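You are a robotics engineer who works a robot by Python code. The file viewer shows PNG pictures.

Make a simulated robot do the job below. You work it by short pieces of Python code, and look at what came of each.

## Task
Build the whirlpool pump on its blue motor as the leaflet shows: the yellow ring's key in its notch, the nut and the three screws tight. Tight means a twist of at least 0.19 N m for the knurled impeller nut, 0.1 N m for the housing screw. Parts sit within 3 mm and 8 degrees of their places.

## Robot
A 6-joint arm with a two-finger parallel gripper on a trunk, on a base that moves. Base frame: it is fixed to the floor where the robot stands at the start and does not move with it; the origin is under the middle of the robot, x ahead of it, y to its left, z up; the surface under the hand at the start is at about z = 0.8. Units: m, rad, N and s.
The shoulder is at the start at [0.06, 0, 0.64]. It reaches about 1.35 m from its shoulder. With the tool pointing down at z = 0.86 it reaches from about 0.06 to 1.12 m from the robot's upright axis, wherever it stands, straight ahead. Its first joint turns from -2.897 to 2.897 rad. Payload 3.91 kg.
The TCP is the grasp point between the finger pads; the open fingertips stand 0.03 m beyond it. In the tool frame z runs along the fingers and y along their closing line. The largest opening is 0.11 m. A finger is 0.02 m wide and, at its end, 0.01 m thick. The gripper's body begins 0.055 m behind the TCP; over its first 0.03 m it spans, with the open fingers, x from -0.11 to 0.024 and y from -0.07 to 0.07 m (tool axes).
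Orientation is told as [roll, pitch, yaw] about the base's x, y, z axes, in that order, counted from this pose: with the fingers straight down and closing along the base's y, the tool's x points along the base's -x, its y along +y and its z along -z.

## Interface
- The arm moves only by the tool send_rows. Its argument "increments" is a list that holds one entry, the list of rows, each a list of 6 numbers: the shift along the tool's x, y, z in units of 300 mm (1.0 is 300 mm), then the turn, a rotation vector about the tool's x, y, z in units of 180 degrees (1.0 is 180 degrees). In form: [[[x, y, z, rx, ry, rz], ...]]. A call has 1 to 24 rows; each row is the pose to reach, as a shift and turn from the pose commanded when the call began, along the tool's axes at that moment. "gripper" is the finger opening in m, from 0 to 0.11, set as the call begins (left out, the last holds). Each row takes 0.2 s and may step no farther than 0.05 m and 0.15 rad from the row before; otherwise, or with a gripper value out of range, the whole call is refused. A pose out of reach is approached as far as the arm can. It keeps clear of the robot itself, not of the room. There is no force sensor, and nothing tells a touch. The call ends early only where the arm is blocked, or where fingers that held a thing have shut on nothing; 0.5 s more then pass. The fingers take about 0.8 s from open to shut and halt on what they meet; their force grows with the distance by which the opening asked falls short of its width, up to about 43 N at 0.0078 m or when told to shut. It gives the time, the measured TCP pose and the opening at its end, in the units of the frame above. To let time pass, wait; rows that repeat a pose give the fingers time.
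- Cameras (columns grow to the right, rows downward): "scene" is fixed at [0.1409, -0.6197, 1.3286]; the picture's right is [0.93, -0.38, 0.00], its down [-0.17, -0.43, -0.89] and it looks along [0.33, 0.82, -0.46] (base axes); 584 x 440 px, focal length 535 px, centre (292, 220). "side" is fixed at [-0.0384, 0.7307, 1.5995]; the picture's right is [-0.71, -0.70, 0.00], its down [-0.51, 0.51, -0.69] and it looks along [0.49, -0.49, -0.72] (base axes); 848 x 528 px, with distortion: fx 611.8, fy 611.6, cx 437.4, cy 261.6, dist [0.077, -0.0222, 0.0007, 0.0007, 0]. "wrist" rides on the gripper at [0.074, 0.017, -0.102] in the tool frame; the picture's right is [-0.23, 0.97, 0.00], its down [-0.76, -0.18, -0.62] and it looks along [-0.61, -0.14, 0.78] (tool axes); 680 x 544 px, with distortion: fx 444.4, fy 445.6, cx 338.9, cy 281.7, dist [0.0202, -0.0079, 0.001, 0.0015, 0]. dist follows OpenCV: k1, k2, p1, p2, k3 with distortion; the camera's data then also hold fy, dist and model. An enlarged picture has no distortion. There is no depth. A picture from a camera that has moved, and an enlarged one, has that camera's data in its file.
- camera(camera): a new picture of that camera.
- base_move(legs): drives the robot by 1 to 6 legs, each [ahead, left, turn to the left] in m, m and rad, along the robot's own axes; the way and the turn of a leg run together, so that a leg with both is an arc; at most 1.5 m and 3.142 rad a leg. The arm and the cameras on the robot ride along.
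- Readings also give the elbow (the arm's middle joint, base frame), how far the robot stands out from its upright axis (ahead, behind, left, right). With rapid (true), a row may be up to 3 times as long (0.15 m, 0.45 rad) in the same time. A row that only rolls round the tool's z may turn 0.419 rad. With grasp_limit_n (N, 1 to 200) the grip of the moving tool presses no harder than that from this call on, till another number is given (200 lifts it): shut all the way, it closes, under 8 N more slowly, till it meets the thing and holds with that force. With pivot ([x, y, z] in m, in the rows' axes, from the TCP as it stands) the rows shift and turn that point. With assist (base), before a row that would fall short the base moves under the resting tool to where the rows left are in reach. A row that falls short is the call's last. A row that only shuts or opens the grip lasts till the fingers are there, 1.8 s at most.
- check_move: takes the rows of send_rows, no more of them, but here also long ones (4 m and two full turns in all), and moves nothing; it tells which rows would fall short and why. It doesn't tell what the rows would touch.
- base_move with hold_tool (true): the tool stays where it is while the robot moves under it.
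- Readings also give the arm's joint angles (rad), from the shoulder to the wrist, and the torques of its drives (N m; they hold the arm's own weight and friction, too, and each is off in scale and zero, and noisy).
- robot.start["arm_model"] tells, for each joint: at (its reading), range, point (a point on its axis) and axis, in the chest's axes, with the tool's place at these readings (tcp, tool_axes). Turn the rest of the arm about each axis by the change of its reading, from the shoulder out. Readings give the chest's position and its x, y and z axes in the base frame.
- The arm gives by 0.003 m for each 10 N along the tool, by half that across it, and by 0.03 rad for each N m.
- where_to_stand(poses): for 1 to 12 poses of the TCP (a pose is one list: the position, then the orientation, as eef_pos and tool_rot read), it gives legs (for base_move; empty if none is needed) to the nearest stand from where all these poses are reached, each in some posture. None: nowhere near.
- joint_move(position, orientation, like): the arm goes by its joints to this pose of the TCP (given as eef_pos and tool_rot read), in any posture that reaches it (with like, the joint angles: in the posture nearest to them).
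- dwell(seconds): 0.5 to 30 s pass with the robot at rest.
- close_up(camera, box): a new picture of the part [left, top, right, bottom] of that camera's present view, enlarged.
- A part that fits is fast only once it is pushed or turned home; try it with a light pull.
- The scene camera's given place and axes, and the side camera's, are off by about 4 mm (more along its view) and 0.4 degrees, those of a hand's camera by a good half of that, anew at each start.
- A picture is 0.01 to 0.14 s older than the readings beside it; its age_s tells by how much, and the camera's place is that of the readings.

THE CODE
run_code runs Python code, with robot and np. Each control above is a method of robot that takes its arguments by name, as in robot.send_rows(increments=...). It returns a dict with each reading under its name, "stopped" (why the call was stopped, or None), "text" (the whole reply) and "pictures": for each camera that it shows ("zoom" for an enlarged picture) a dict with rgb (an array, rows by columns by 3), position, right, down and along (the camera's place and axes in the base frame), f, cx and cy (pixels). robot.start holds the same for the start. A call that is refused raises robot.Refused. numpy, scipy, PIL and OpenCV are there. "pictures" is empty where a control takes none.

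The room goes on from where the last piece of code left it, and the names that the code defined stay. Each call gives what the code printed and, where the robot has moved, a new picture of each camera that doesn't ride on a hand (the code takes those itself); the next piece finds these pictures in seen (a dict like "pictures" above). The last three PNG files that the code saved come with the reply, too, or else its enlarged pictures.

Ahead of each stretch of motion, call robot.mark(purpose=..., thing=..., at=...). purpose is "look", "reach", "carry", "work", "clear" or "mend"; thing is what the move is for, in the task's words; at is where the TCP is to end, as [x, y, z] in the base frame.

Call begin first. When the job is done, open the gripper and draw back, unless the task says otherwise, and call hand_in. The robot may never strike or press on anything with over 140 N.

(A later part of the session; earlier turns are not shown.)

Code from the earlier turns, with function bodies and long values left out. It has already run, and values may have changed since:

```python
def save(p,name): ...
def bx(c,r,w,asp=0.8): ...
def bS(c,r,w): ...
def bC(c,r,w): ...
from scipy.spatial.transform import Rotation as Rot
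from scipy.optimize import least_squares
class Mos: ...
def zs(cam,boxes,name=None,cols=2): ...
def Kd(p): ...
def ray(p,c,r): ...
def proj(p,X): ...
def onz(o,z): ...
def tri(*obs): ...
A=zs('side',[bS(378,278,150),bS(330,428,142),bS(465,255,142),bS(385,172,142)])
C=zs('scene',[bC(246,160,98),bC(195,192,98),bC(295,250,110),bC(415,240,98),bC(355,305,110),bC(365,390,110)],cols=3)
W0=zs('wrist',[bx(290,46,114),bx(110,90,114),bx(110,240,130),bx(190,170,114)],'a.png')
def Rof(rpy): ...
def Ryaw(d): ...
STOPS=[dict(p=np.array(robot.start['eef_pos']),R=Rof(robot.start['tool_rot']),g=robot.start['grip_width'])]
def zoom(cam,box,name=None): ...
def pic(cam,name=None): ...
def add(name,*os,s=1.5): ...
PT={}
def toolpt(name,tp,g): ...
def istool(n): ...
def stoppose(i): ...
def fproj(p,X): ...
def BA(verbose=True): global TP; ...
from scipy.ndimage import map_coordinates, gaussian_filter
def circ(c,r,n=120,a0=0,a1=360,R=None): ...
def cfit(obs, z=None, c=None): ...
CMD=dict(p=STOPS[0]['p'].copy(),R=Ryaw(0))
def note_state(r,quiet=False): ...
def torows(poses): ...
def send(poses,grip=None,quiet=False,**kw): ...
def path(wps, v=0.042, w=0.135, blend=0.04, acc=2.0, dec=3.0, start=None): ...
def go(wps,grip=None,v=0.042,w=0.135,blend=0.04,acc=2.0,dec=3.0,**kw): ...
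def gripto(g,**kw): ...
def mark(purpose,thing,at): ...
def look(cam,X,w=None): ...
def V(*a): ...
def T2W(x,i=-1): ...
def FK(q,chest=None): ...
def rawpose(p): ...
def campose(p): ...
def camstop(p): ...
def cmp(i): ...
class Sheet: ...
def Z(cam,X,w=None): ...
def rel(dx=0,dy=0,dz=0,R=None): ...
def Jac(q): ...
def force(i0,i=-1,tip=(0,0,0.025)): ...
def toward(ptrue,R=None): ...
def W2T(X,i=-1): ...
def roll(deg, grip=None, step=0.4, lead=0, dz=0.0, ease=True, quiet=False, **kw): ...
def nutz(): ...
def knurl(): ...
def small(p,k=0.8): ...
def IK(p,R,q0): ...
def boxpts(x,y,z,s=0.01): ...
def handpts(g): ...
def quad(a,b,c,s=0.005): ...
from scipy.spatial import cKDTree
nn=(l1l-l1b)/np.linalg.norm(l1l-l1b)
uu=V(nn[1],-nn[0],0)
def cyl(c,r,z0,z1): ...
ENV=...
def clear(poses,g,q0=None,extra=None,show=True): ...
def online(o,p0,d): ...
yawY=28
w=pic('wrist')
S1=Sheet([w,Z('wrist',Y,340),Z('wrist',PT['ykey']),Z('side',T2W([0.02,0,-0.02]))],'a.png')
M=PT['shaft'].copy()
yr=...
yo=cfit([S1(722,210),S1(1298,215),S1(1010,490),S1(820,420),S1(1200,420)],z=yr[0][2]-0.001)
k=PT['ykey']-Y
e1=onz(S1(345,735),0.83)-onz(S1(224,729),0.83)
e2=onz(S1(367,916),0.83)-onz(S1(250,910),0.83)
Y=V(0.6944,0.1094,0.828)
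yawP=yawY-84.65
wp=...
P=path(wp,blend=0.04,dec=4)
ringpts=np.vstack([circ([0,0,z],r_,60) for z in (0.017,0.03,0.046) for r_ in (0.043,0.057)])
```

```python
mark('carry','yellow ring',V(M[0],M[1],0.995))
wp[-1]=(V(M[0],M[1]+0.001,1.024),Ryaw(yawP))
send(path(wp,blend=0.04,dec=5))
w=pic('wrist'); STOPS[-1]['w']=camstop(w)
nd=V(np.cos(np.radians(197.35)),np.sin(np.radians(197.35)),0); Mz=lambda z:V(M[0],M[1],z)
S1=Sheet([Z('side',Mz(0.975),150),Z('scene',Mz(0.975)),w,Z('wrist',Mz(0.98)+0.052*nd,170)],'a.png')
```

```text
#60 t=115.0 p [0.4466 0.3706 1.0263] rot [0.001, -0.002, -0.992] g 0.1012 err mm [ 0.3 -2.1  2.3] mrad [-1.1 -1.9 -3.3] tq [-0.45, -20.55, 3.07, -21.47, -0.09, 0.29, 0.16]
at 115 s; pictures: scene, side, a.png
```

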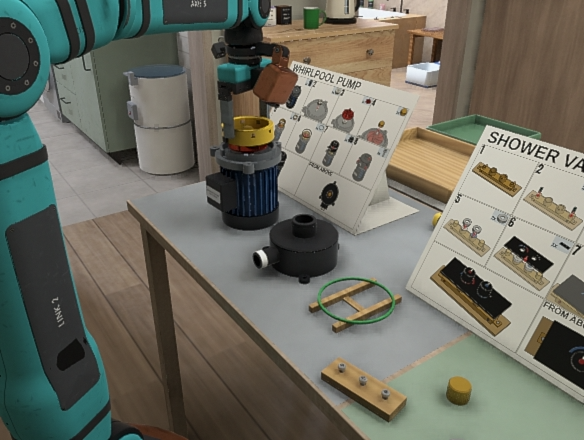

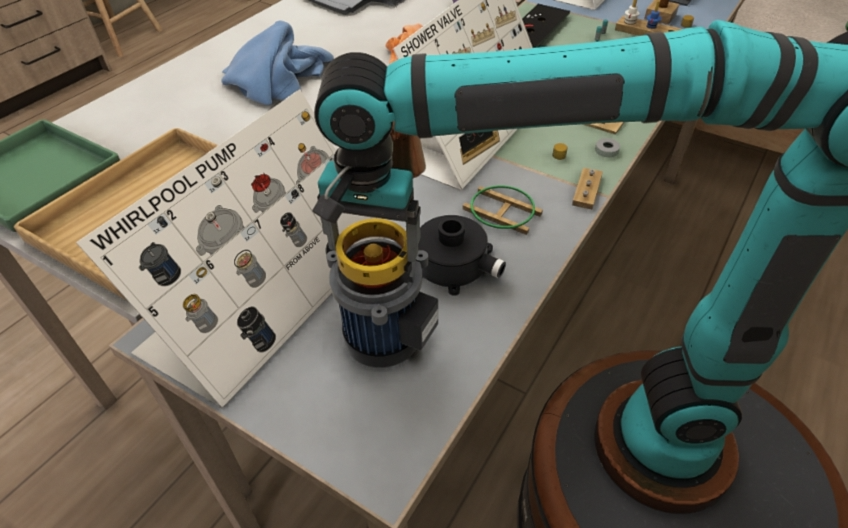

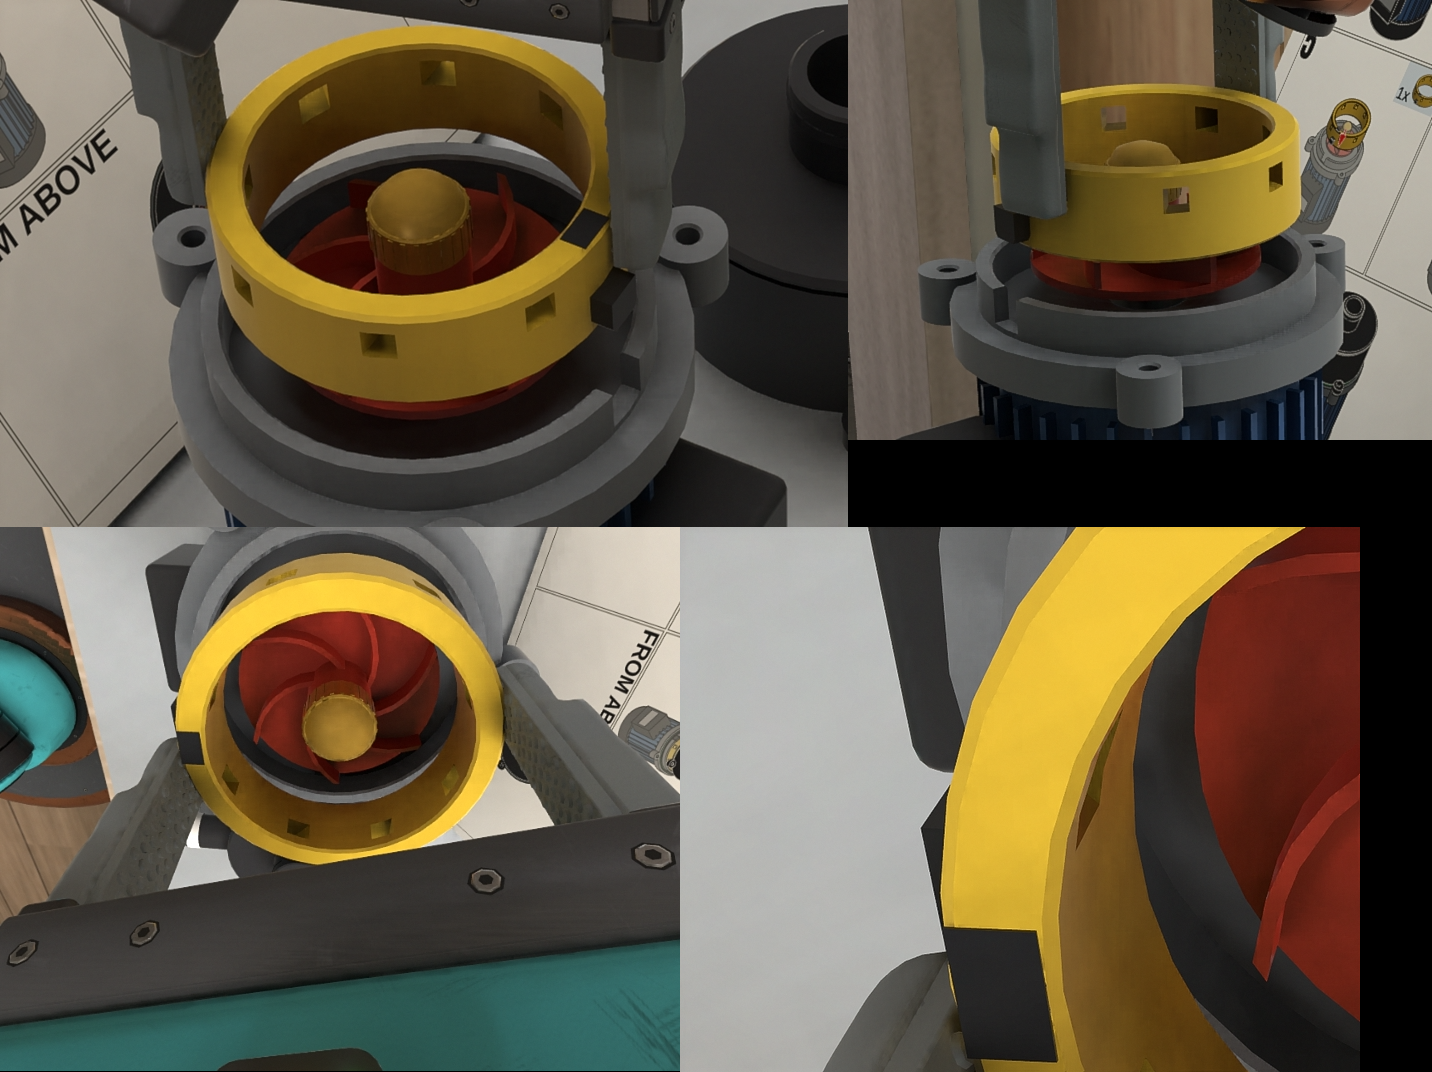

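```python
def edges(p,P,chan,rng=8,sig=1.0):
    uv=proj(p,P); t=np.gradient(uv,axis=0); t/=np.linalg.norm(t,axis=1)[:,None]; nrm=np.stack([t[:,1],-t[:,0]],1)
    im=gaussian_filter(chan(p['rgb'].astype(float)),sig); s=np.arange(-rng,rng+0.01,0.25); h,w=im.shape
    Q=uv[:,None,:]+s[None,:,None]*nrm[:,None,:]
    v=map_coordinates(im,[Q[...,1],Q[...,0]],order=1,mode='nearest'); g=np.abs(np.gradient(gaussian_filter(v,[0,2]),axis=1))
    k=g.argmax(1); ok=(uv[:,0]>rng)&(uv[:,0]<w-rng)&(uv[:,1]>rng)&(uv[:,1]<h-rng)&(k>2)&(k<len(s)-3)
    return Q[np.arange(len(P)),k]+0.5,nrm,ok
def efit(model,x0,prior,rng=(8,4)):
    # model(x)-> list of (picture, 3D curve, channel)
    x=np.array(x0,float)
    for rg in rng:
        Eg=[edges(p,P,ch,rg) for p,P,ch in model(x)]
        def f(xx): return np.concatenate([((proj(p,P)-e)*n).sum(1)[ok] for (p,P,_),(e,n,ok) in zip(model(xx),Eg)]+[(xx-x0)/prior])
        s=least_squares(f,x,x_scale=0.001,loss='soft_l1',f_scale=0.7); x=s.x
    return x,float(np.median(np.abs(s.fun)))
yel=lambda im:(im[...,1]-im[...,2])/(im.sum(-1)+30)
sd,sc=S1.ps[0],S1.ps[1]
def model(x):
    c=x[:3]; R=Rot.from_rotvec([x[4],x[5],0]).as_matrix(); r=x[3]; b=c-R@V(0,0,x[6])
    ln=lambda a:np.array([c+R@V(r*np.cos(np.radians(a)),r*np.sin(np.radians(a)),-z) for z in np.linspace(0.003,0.025,20)])
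    return [(sd,circ(c,r-0.001,40,-95,15,R),yel),(sd,circ(b,r,40,65,185,R),yel),(sd,ln(58),yel),(sc,ln(-21),yel),(sc,circ(b,r,40,210,330,R),yel),(sc,circ(c,r-0.001,30,0,100,R),yel)]
x,e=efit(model,[M[0],M[1],1.009,0.051,0,0,0.028],[.01,.01,.01,.001,.003,.003,.001]); print(x,e,1000*(x[:2]-M[:2]))
kk=onz(S1(585,230),x[2])-x[:3]; print('key',np.degrees(np.arctan2(kk[1],kk[0]))%360)
for o in (S1(621,355),S1(640,362),S1(612,399),S1(595,390)): kk=onz(o,0.961)-M; print('notch',np.degrees(np.arctan2(kk[1],kk[0]))%360,np.hypot(*kk[:2]))
Sheet([sd,sc]).draw([m[1] for m in model(x)],'a.png')
```

```text
[ 0.447   0.3702  1.0092  0.0511  0.0026 -0.001   0.0296] 0.28023243720564317 [ 0.7312 -1.4534]
key 196.59927807971113
notch 205.40663821487843 0.05180145970442337
notch 204.75791417160522 0.057117916123637286
notch 190.7270445884739 0.056848493524532286
notch 190.80436931884492 0.05162027953105447
at 115 s; pictures: a.png
```

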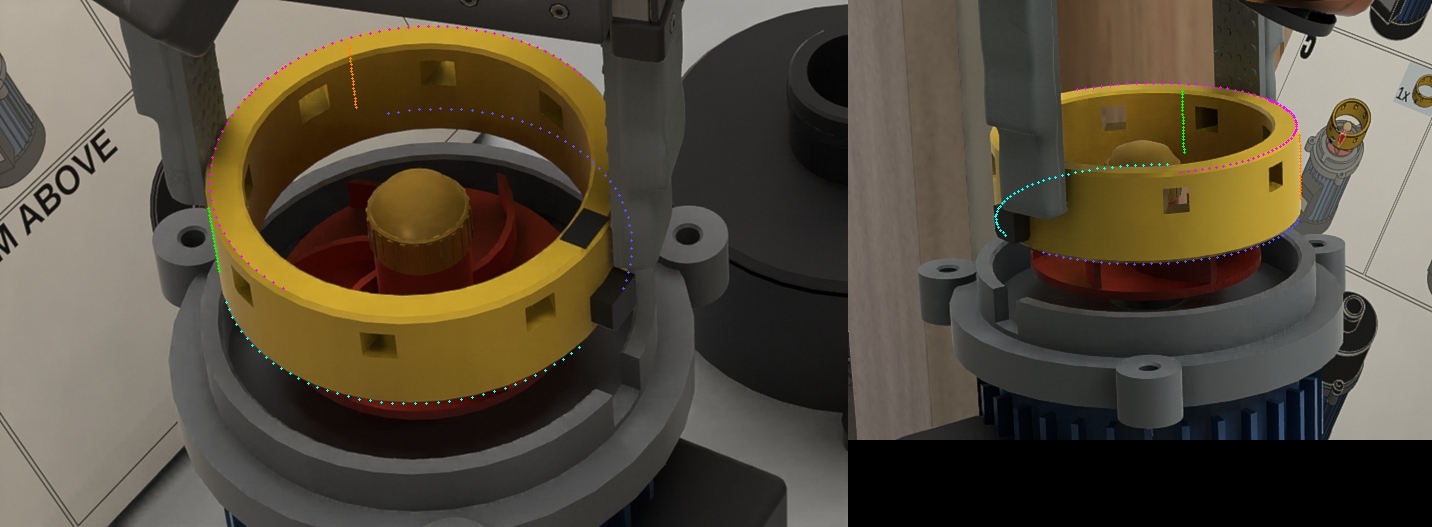

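```python
Rn=Ryaw(yawP+1.0)
go([rel(-0.0007,0.0015,-0.008,Rn),rel(-0.0007,0.0015,-0.036,Rn)],v=0.006,blend=0.003,acc=1,dec=3); print(force(60))
S1=Sheet([Z('side',Mz(0.965),150),Z('scene',Mz(0.965))],'a.png')
sd,sc=S1.ps
def model(x):
    c=x[:3]; R=Rot.from_rotvec([x[4],x[5],0]).as_matrix(); r=x[3]
    return [(sd,circ(c,r-0.001,40,-95,15,R),yel),(sc,circ(c,r-0.001,30,0,100,R),yel)]
Sheet([sd,sc]).draw([circ(Mz(0.978),0.050,80)],'b.png')
```

```text
#61 t=117.1 p [0.4443 0.3727 0.9967] rot [-0.001, -0.002, -0.974] g 0.1012 err mm [-1.3 -1.5  8.7] mrad [-2.2 -0.3 -2.7] tq [-1.89, -12.94, 2.62, -14.54, -0.11, 1.05, 0.24] 
[ 2.3  1.8 12.7]
at 117 s; pictures: scene, side, a.png, b.png
```

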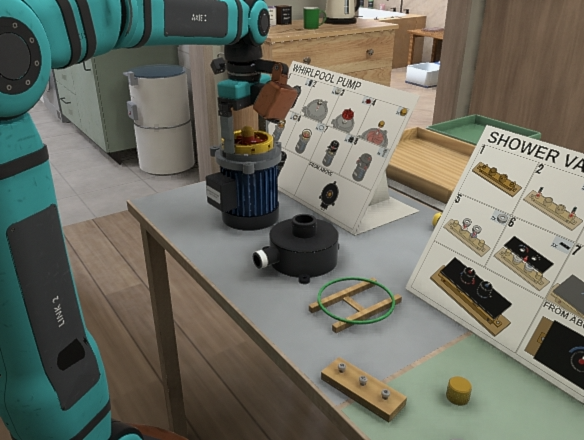

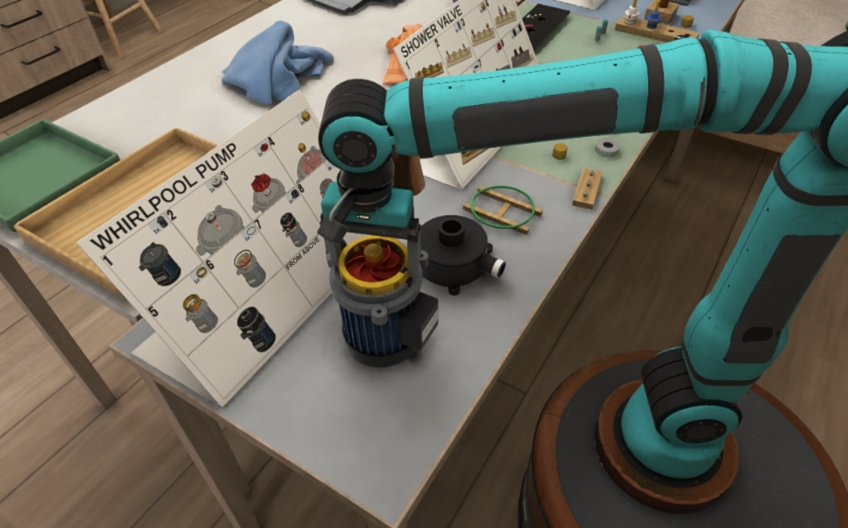

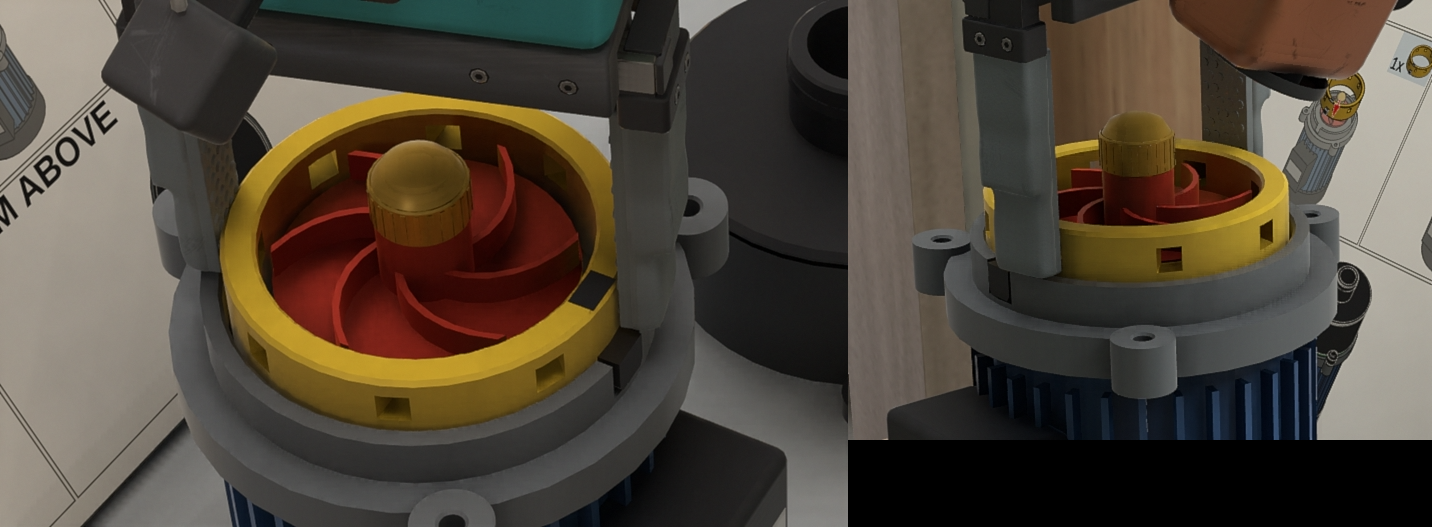

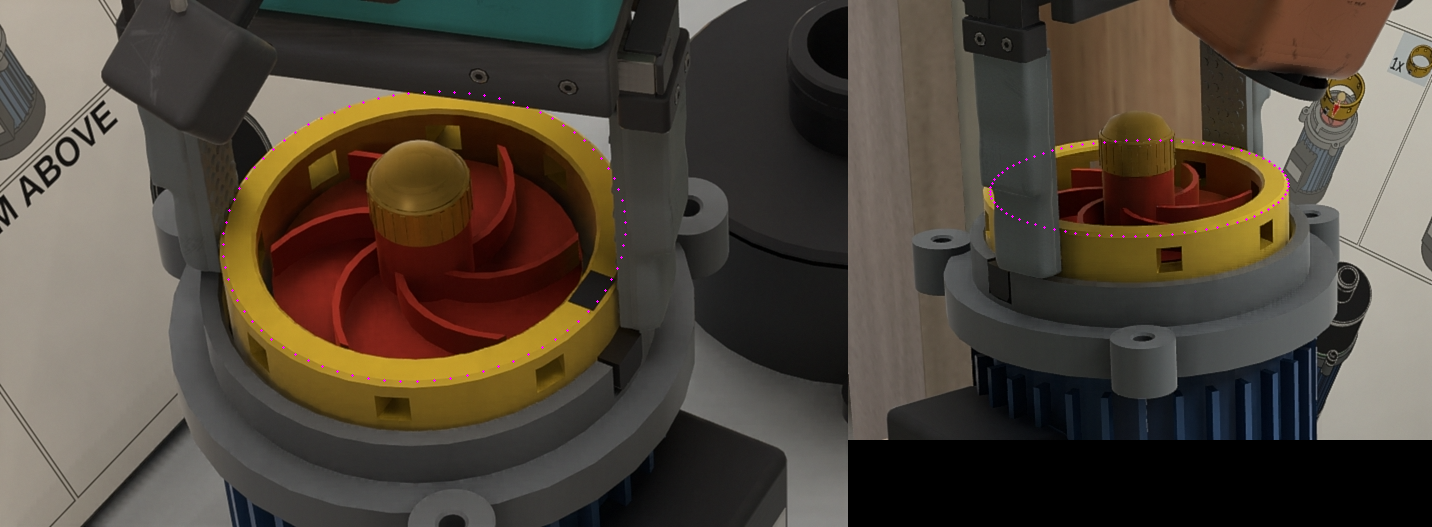

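```python
def green(p):
    im=p['rgb'].astype(float); return ((im[...,1]-np.maximum(im[...,0],im[...,2]))/(im[...,1]+5)>0.2)&(im[...,1]>22)
def ofit(ps,c0,rv0=(0,0),r=None):
    pts=[]
    for p in ps:
        m=green(p); uv=proj(p,circ(c0,0.06,400,R=Rot.from_rotvec([*rv0,0]).as_matrix()))
        yy,xx=np.nonzero(m); Q=np.stack([xx,yy],1)+0.5; sc=p['f']/np.linalg.norm(campose(p)[1]-c0)
        Q=Q[cKDTree(uv).query(Q)[0]<0.03*sc]; pts.append((Q[::max(1,len(Q)//1500)],sc))
    def f(x):
        out=[]
        for p,(Q,sc) in zip(ps,pts):
            uv=proj(p,circ(x[:3],r or x[5],1500,R=Rot.from_rotvec([x[3],x[4],0]).as_matrix())); t=np.gradient(uv,axis=0); t/=np.linalg.norm(t,axis=1)[:,None]
            i=cKDTree(uv).query(Q)[1]; d=Q-uv[i]; out.append((d[:,0]*t[i,1]-d[:,1]*t[i,0])/sc*1000)
        return np.concatenate(out)
    s=least_squares(f,[*c0,*rv0,0.06],x_scale=[.001]*3+[.01,.01,.001],diff_step=None,loss='soft_l1',f_scale=3)
    return s.x,np.percentile(np.abs(s.fun),[50,90])
ps=[Z('side',V(0.505,0.005,0.813)),Z('scene',V(0.505,0.005,0.813))]
xo,e=ofit(ps,V(0.505,0.005,0.813)); print(xo,e)
def dirv(a): return V(np.cos(np.radians(a)),np.sin(np.radians(a)),0)
def lean(R,az,deg): # body of the hand leans toward azimuth az
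    return Rot.from_rotvec(np.cross([0,0,1],dirv(az))*np.radians(deg)).as_matrix()@R
Ro=lean(Ryaw(-70),200,13); cord=xo[:3]+xo[5]*dirv(200)
go_=cord-Ro@V(0,0,0.026); pre=go_-Ro@V(0,0,0.022)
wp=[(CMD['p']+V(0,0,0.075),CMD['R']),(V(0.425,0.12,1.02),lean(Ryaw(-66),200,8)),(pre-Ro@V(0,0,0.05),Ro),(pre,Ro)]
ENV['motor']=cKDTree(np.vstack([cyl(M,0.085,0.8,0.955),cyl(M,0.052,0.95,0.979),cyl(M,0.013,0.96,1.005)]))
clear(path(wp,blend=0.05,dec=4)[2:]+[(go_,Ro)],0.03)
```

```text
[ 0.5054  0.0055  0.8138 -0.0002  0.0004  0.0601] [1.2802 2.351 ]
15 rows; joint margin 0.21 {('hand', 'motor'): (21, 0), ('hand', 'table'): (5, 14)} [ 0.1  -0.39  0.    2.35  0.11  0.98  1.07]
at 117 s; pictures: 284_zoom.png, 285_zoom.png
```

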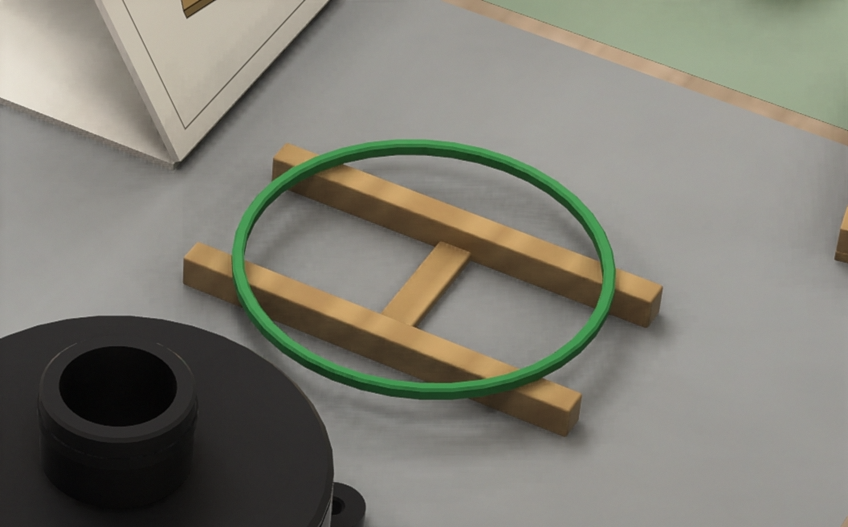

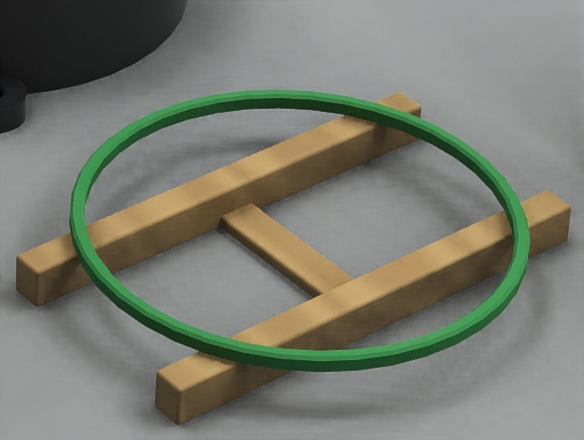

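```python
mark('clear','yellow ring',V(M[0],M[1],1.06))
send([rel(0,0,0.005)]); gripto(0.11)
Ro=Ryaw(-74); cord=xo[:3]+xo[5]*dirv(196); go_=cord+V(0,0,0.0263); pre=go_+V(0,0.001,0.012)
wp=[(CMD['p']+V(0,0,0.075),CMD['R']),(V(0.44,0.2,1.05),Ryaw(-64))]
mark('reach','O-ring',go_)
wp+=[(pre+V(0,0,0.09),Ro),(pre,Ro)]
P=path(wp,blend=0.05,dec=4); print([np.round(p,3) for p,_ in P[:4]])
send(P[:3]); send(P[3:],grip=0.026)
w=pic('wrist'); STOPS[-1]['w']=camstop(w)
S1=Sheet([Z('side',Mz(0.965),150),Z('scene',Mz(0.965)),w,Z('scene',cord)],'a.png')
Sheet([w]).draw([circ(xo[:3],xo[5],120)],'b.png')
```

```text
#62 t=117.7 p [0.4446 0.3734 0.9961] rot [-0.001, -0.002, -0.974] g 0.1012 err mm [-1.  -0.8  3.1] mrad [-2.2 -0.3 -2.7] tq [-1.48, -18.56, 3.17, -21.2, 0.32, 0.49, 0.24] 
#63 t=118.3 p [0.4442 0.3739 0.9956] rot [-0.003, -0.003, -0.974] g 0.11 err mm [-1.4 -0.3  2.6] mrad [-4.2  0.8 -2.7] tq [-0.23, -19.43, 2.87, -22.17, -0.02, 0.29, 0.18] 
[array([0.446, 0.374, 1.003]), array([0.446, 0.374, 1.033]), array([0.445, 0.352, 1.061]), array([0.444, 0.314, 1.062])]
#64 t=119.5 p [0.4434 0.3525 1.0623] rot [-0.001, -0.001, -0.981] g 0.11 err mm [-1.5  0.1  0.9] mrad [-1.4  0.3  0.1] tq [-1.07, -18.19, 2.97, -22.51, -0.36, 0.24, 0.11] 
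#65 t=123.2 p [ 0.448  -0.0111  0.8536] rot [-0.002, -0.002, -1.288] g 0.0259 err mm [ 0.4 -1.   1.5] mrad [-2.5  1.4  3.5] tq [-0.86, -7.94, 2.88, -21.57, -0.21, 0.12, 0.19]
at 123 s; pictures: scene, side, a.png, b.png
```

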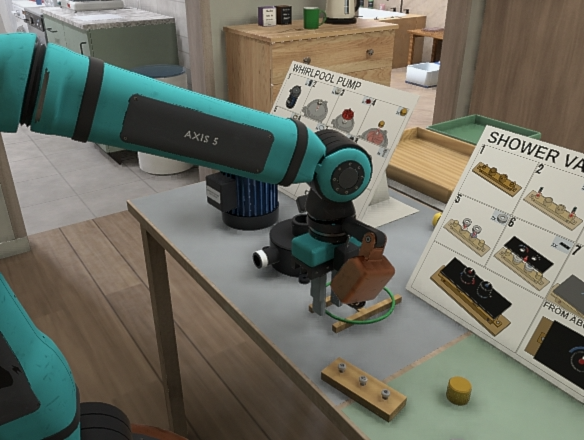

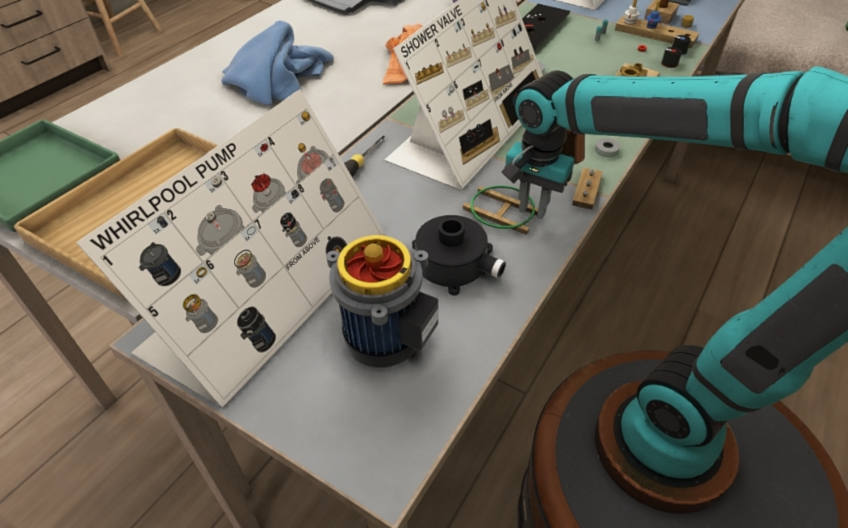

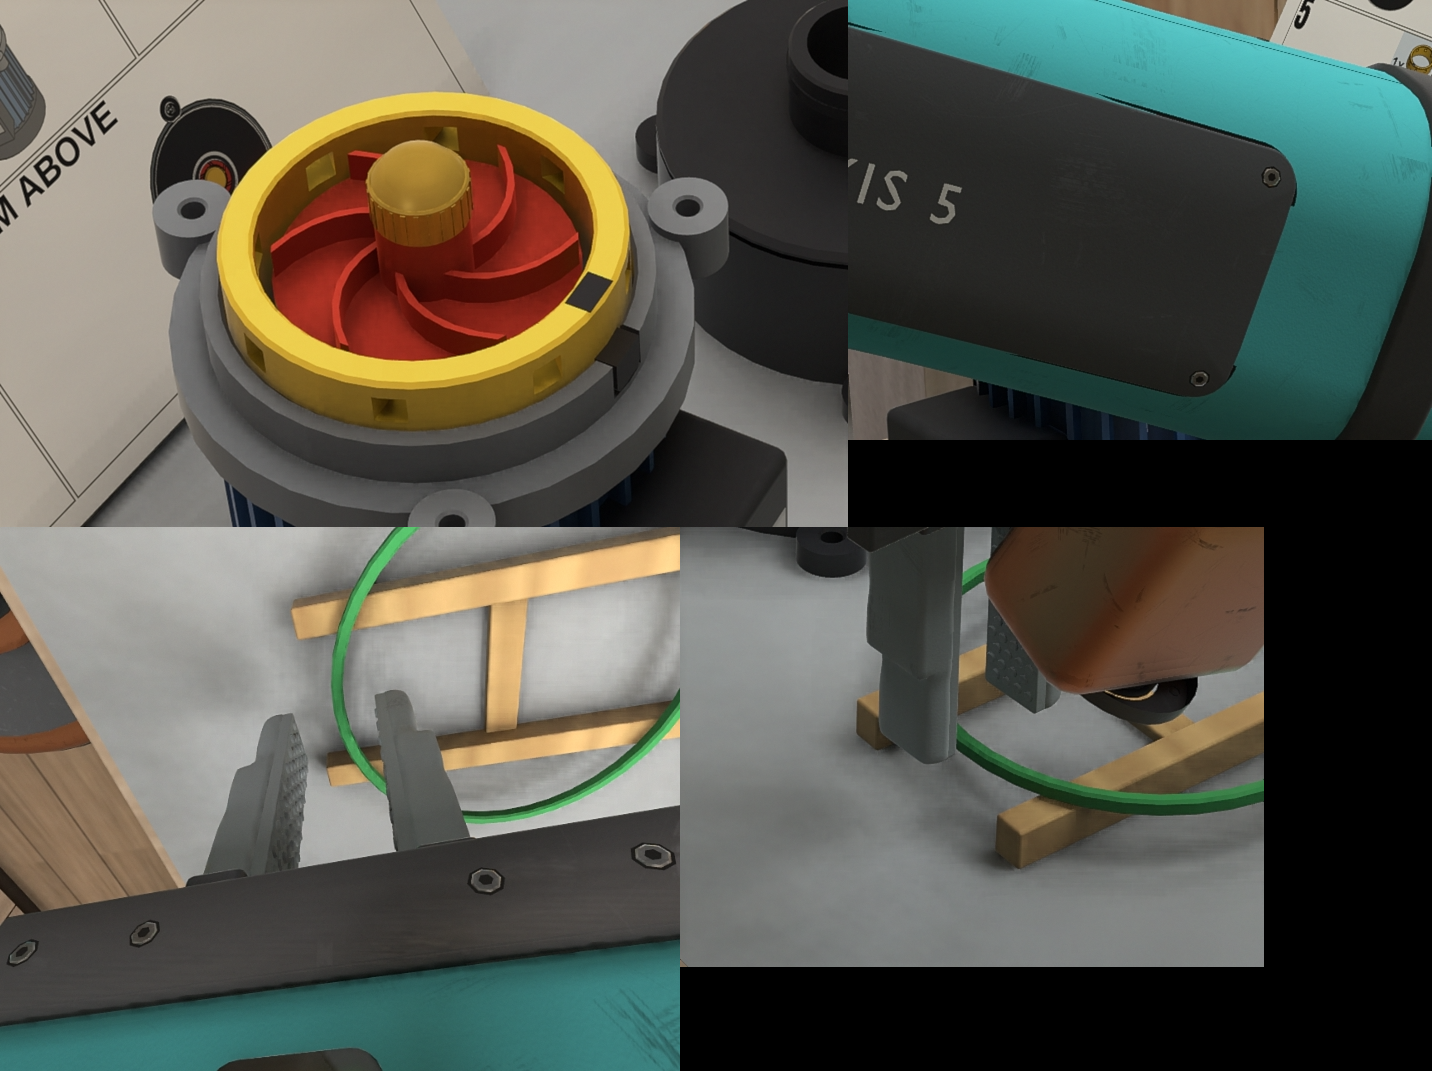

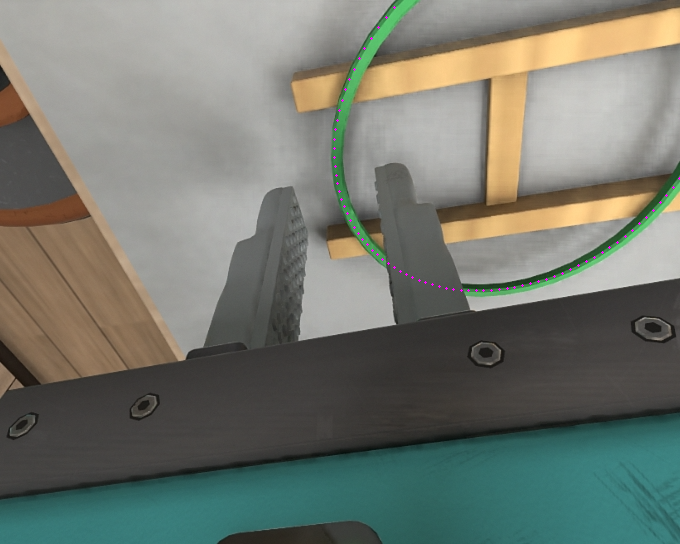

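```python
go([toward(go_)],v=0.01,acc=1,dec=2)
gripto(0.0,grasp_limit_n=18)
ps=[Z('side',xo[:3]),Z('scene',xo[:3])]; x1,e=ofit(ps,xo[:3],r=0.0601); print(x1,e)
oc_t=W2T(x1[:3]); print(oc_t)
if 0.001<STOPS[-1]['g']<0.008:
    azf=36; Rp=lean(Ryaw(azf-90),azf,14)
    fin=Mz(0.972)+0.0012*dirv(azf)-Rp@oc_t
    mark('carry','O-ring',fin)
    go([rel(0,0,0.13),(fin+V(0.01,-0.17,0.08),lean(Ryaw(azf-96),azf,9)),(fin+V(0,0,0.08),Rp),(fin+V(0,0.001,0.028),Rp)],blend=0.05,dec=5,v=0.036)
    w=pic('wrist')
    S1=Sheet([Z('side',Mz(0.985),160),Z('scene',Mz(0.985),104),w,Z('wrist',T2W([0,0,0.026]))],'a.png')
    rv=Rot.from_matrix(Rp@Ryaw(azf-90).T).as_rotvec()
    x2,e=ofit(S1.ps[:2],T2W(oc_t),rv[:2],r=0.0601); print(x2,e,T2W(oc_t),rv)
```

```text
#66 t=124.2 p [ 0.4465 -0.0103  0.8402] rot [-0.003, -0.002, -1.288] g 0.0259 err mm [-0.7 -0.3  1.6] mrad [-2.8  2.3  3.5] tq [-0.71, -7.82, 3.07, -20.97, -0.25, 0.12, 0.16] 
#67 t=126.0 p [ 0.4467 -0.01    0.8403] rot [-0.007, 0.001, -1.289] g 0.0034 err mm [-0.5  0.   1.7] mrad [-1.   7.   2.5] tq [-0.31, -8.05, 2.53, -20.84, -0.24, 0.14, 0.13] 
[0.5036 0.0067 0.8138 0.0022 0.001  0.06  ] [1.3361 2.4355]
[0.0002 0.0595 0.0261]
#68 t=130.7 p [0.4048 0.345  1.0412] rot [-0.246, -0.002, -0.944] g 0.0034 err mm [-1.   2.   1.5] mrad [-2.6  0.2 -1.5] tq [-0.77, -19.57, 2.09, -21.96, -0.31, 0.69, 0.17] 
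[ 0.4475  0.3743  1.0006 -0.1416  0.1961  0.06  ] [1.2745 2.3011] [0.4463 0.3752 1.0014] [-0.1436  0.1977  0.    ]
at 131 s; pictures: scene, side, a.png
```

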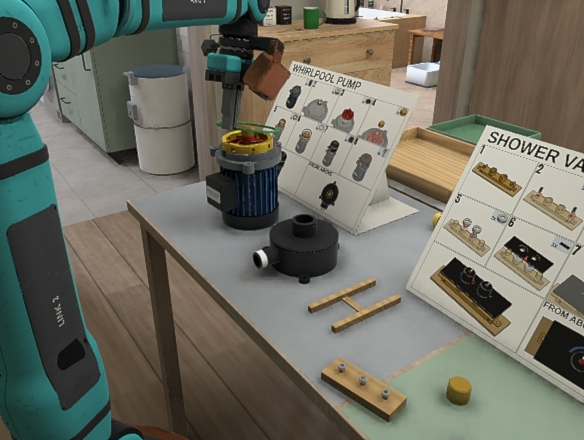

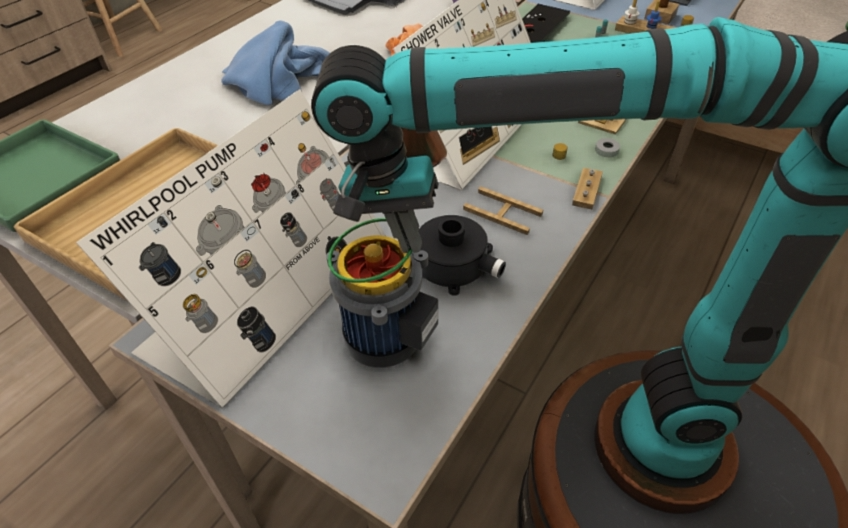

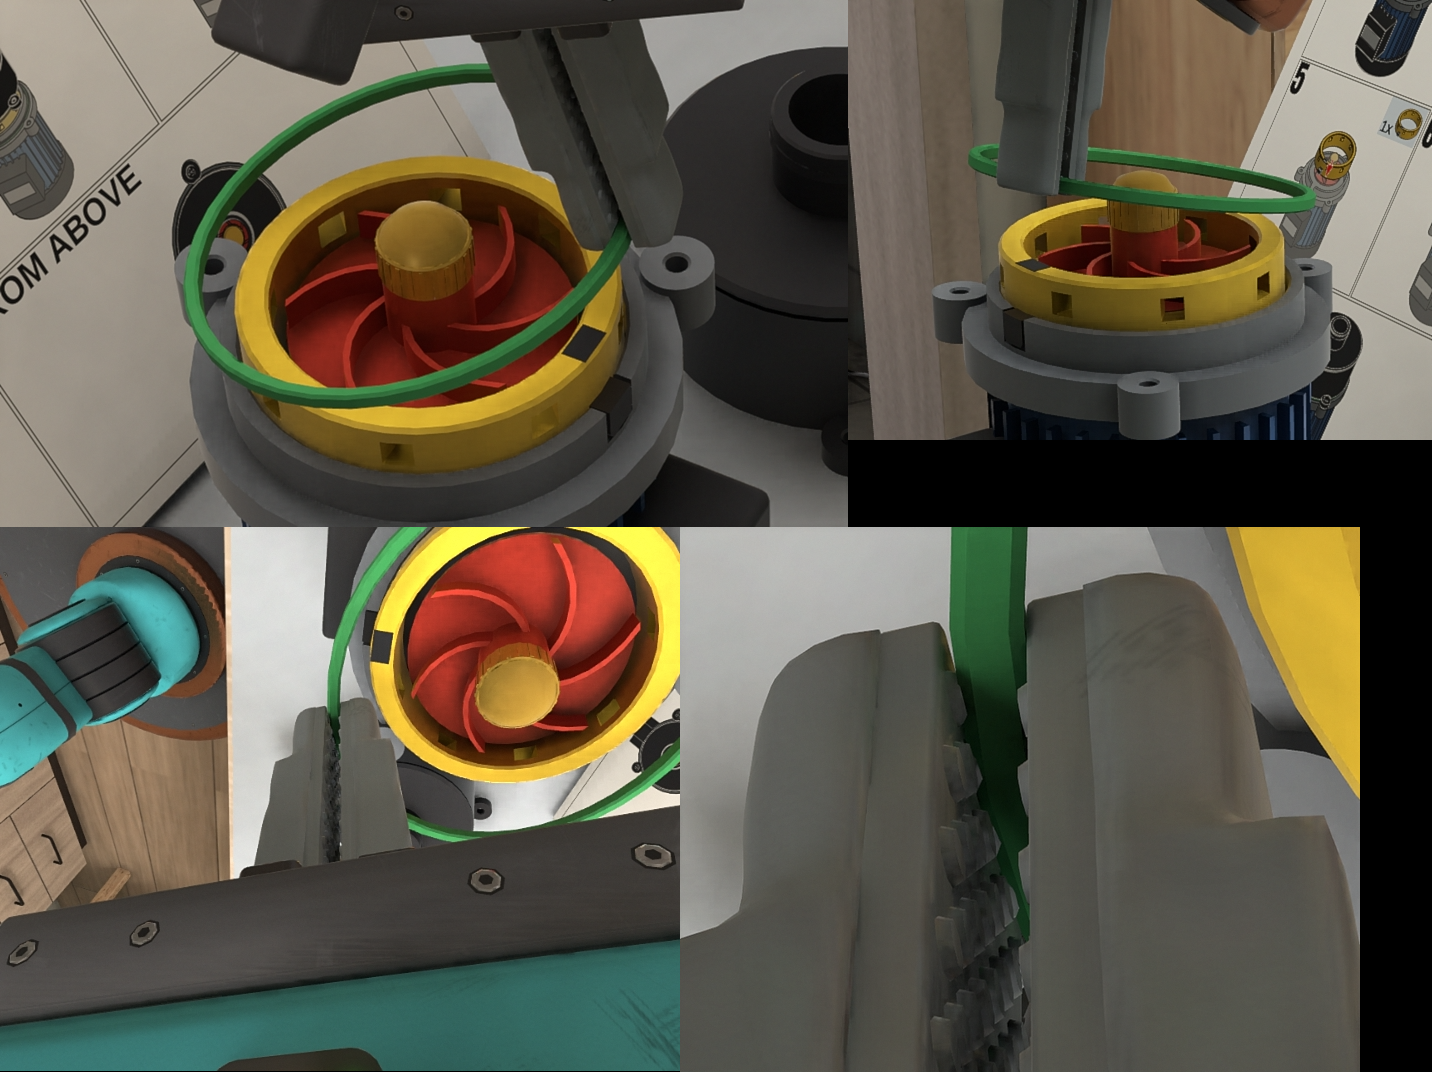

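```python
def place_held(cur_pt,new_pt,dR):
    # rigid move of the commanded pose that takes a held point from cur_pt to new_pt with rotation dR
    return (np.array(new_pt)+dR@(CMD['p']-np.array(cur_pt)),dR@CMD['R'])
dR=lean(np.eye(3),azf,3)
tg=Mz(0.9712)+0.0026*dirv(azf)
go([place_held(x2[:3],tg+V(0,0,0.016),dR),place_held(x2[:3],tg,dR)],v=0.007,blend=0.005,acc=1,dec=3); print(force(68))
S1=Sheet([Z('side',Mz(0.97),160),Z('scene',Mz(0.97),104)],'a.png')
x3,e=ofit(S1.ps[:2],tg,rv[:2]*17/14,r=0.0601); print(x3,e,1000*(x3[:3]-tg))
```

```text
#69 t=132.3 p [0.4077 0.3433 1.0147] rot [-0.296, 0.002, -0.944] g 0.0034 err mm [-0.7  0.1  1.7] mrad [ 2.   0.6 -1.5] tq [-1.08, -19.5, 2.89, -21.15, -0.13, 0.59, 0.15] 
[ 0.6 -0.6  1.3]
[ 0.4491  0.372   0.9737 -0.1436  0.2131  0.06  ] [1.2726 2.4378] [ 0.7173 -1.2457  2.4894]
at 132 s; pictures: scene, side, a.png
```

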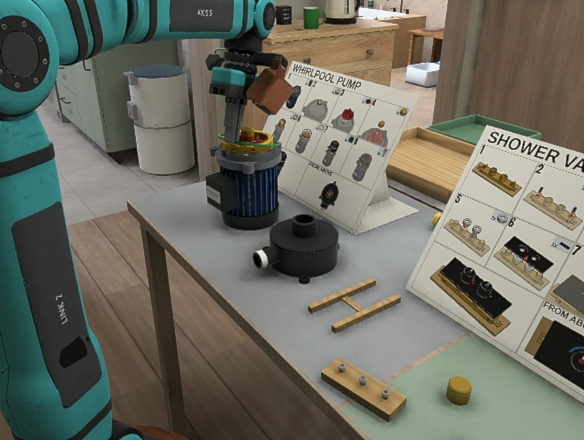

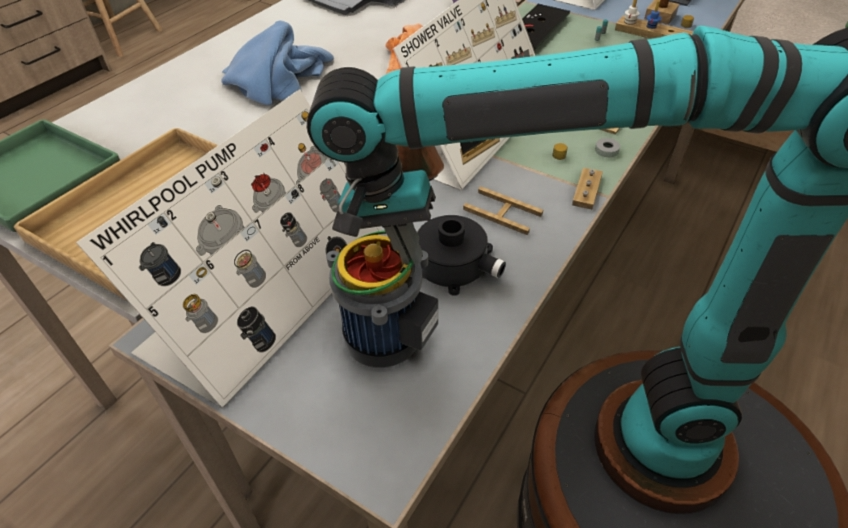

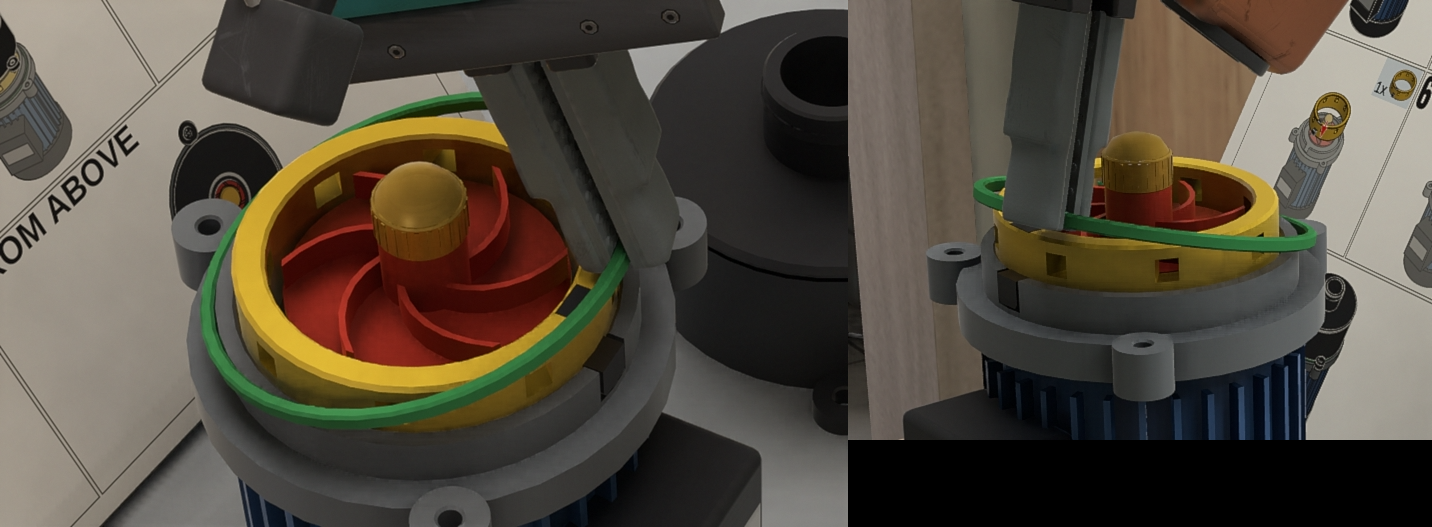

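```python
send([rel(-0.0008,0.0012,0)])
gripto(0.014)
S1=Sheet([Z('side',Mz(0.96),160),Z('scene',Mz(0.96),104),pic('wrist')],'a.png')
x3,e=ofit(S1.ps[:2],Mz(0.955),(0,0),r=0.0601); print(x3,e,1000*(x3[:3]-Mz(0.9515)))
```

```text
#70 t=132.8 p [0.4078 0.3436 1.0152] rot [-0.294, 0.002, -0.944] g 0.0034 err mm [ 0.2 -0.8  2.2] mrad [ 3.2 -1.  -1.5] tq [-1.13, -20.52, 2.68, -21.56, -0.11, 0.71, 0.27] 
#71 t=133.5 p [0.4083 0.3433 1.0145] rot [-0.296, 0.002, -0.944] g 0.0145 err mm [ 0.7 -1.1  1.5] mrad [ 2.   0.6 -1.5] tq [-1.38, -19.76, 2.79, -21.37, -0.11, 0.66, 0.18] 
[0.4454 0.3717 0.9519 0.0013 0.0012 0.06  ] [1.4137 2.693 ] [-0.8647  0.0559  0.4005]
at 134 s; pictures: scene, side, a.png
```

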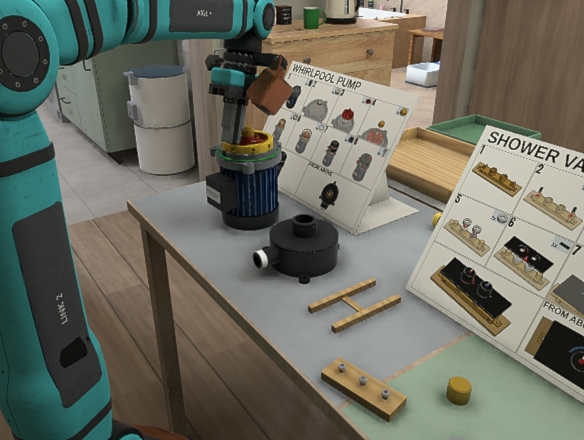

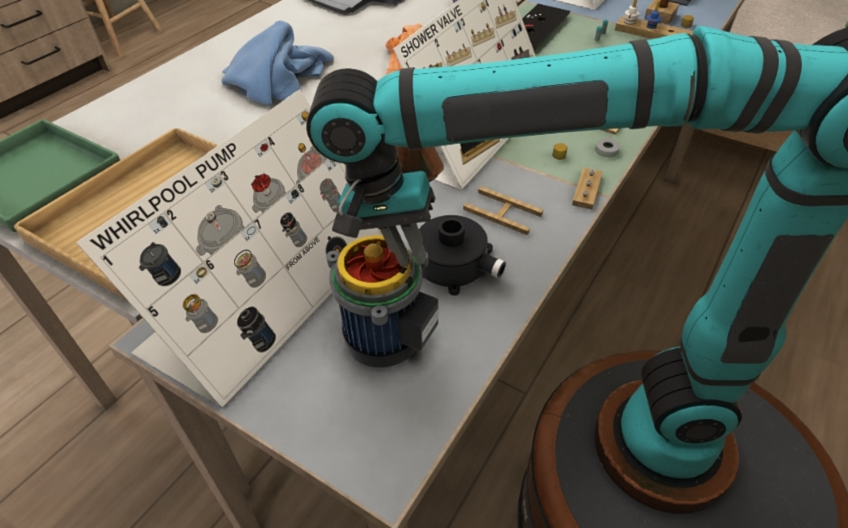

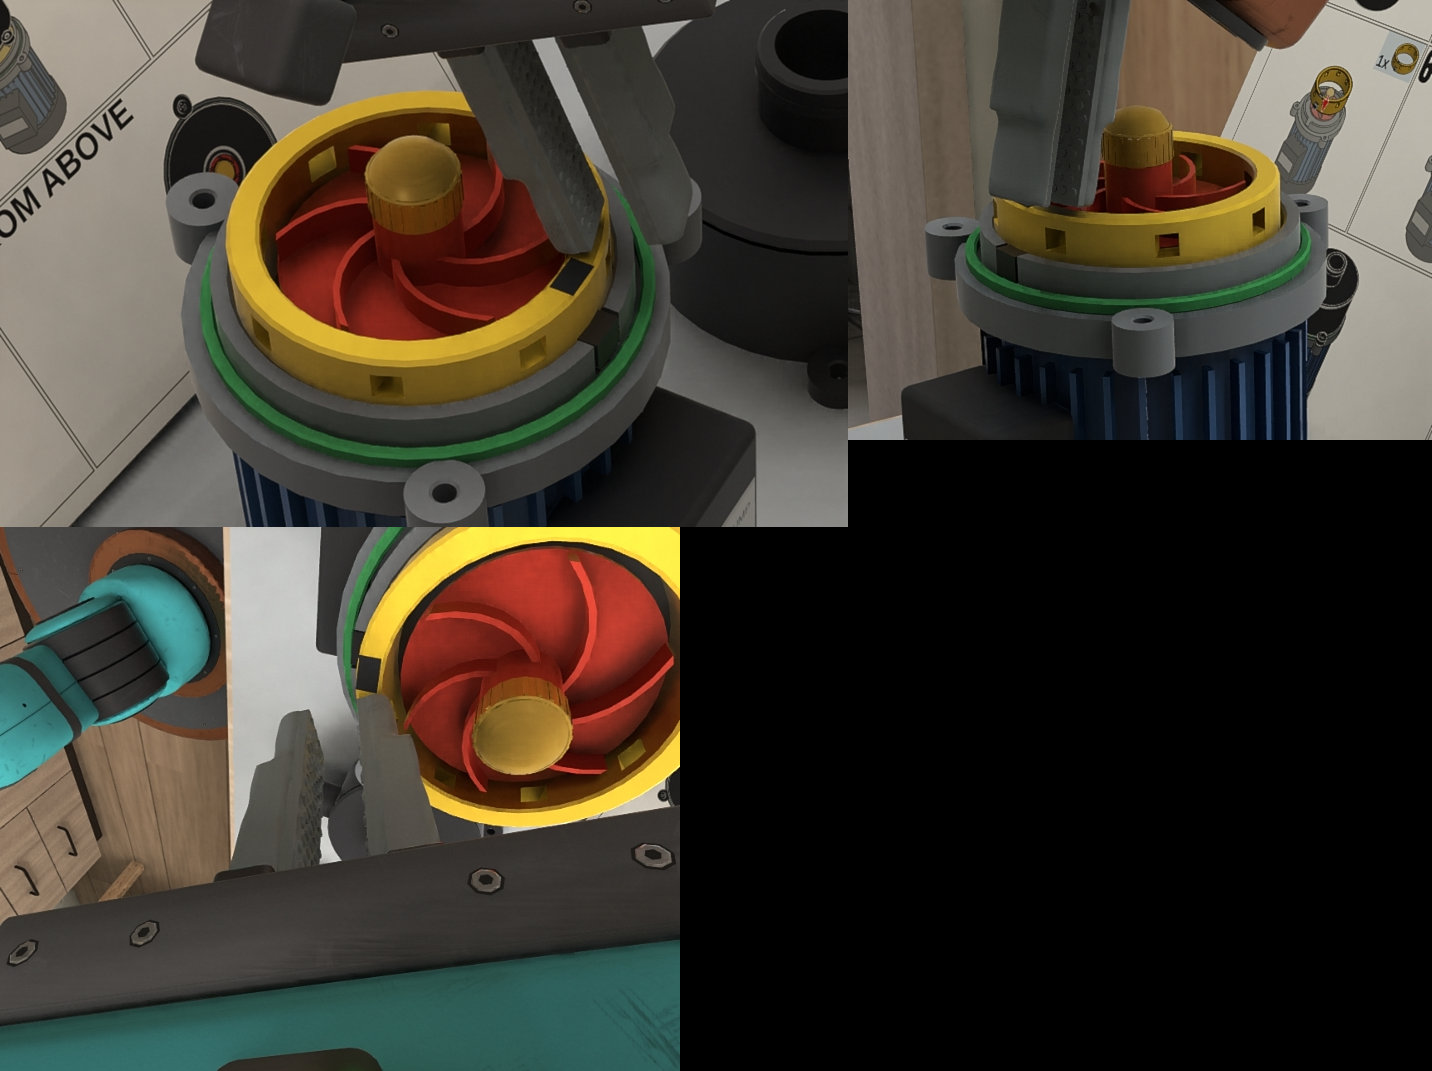

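```python
add('hlugF',W0(1056,363),s=2)
hF=onz(W0(1056,363),0.8076); hc=PT['inlet'].copy(); print(hc,hF,PT['hlugL'],PT['hlugR'])
yawH=-25
mark('clear','O-ring',CMD['p']+V(0.01,0,0.05))
wp=[(CMD['p']+V(0,-0.005,0.05),lean(Ryaw(-52),azf,13)),(V(hc[0]-0.005,hc[1]+0.005,1.03),Ryaw(yawH-6)),(V(hc[0],hc[1]+0.001,0.92),Ryaw(yawH))]
P=path(wp,blend=0.05,dec=4); clear(P[2:],0.065)
mark('reach','housing',V(hc[0],hc[1],0.89))
send(P[:2]); send(P[2:],grip=0.065)
w=pic('wrist'); STOPS[-1]['w']=camstop(w)
S1=Sheet([Z('side',V(hc[0],hc[1],0.84),160),Z('scene',T2W([0,0,0.0]),110),w,Z('wrist',hc,200)],'a.png')
```

```text
[0.4848 0.172  0.8843] [0.5559 0.1881 0.8076] [0.4306 0.2208 0.8069] [0.4565 0.1037 0.8074]
9 rows; joint margin 0.29 {('hand', 'motor'): (26, 0), ('hand', 'housing'): (10, 8)} [-0.39 -0.22  0.    2.06 -0.    1.3   0.82]
#72 t=134.5 p [0.4119 0.3344 1.052 ] rot [-0.238, 0.007, -0.919] g 0.0145 err mm [ 2.  -0.9  1. ] mrad [ 1.4 -1.2 -4.2] tq [-0.41, -19.25, 2.85, -21.43, -0.29, 0.72, 0.18] 
#73 t=136.7 p [0.4857 0.1724 0.9218] rot [-0.005, -0.001, -0.436] g 0.065 err mm [ 0.9 -0.6  1.8] mrad [-5.   1.2  0.3] tq [-0.12, -13.02, 3.17, -21.97, -0.15, 0.01, 0.19]
at 137 s; pictures: scene, side, a.png
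```

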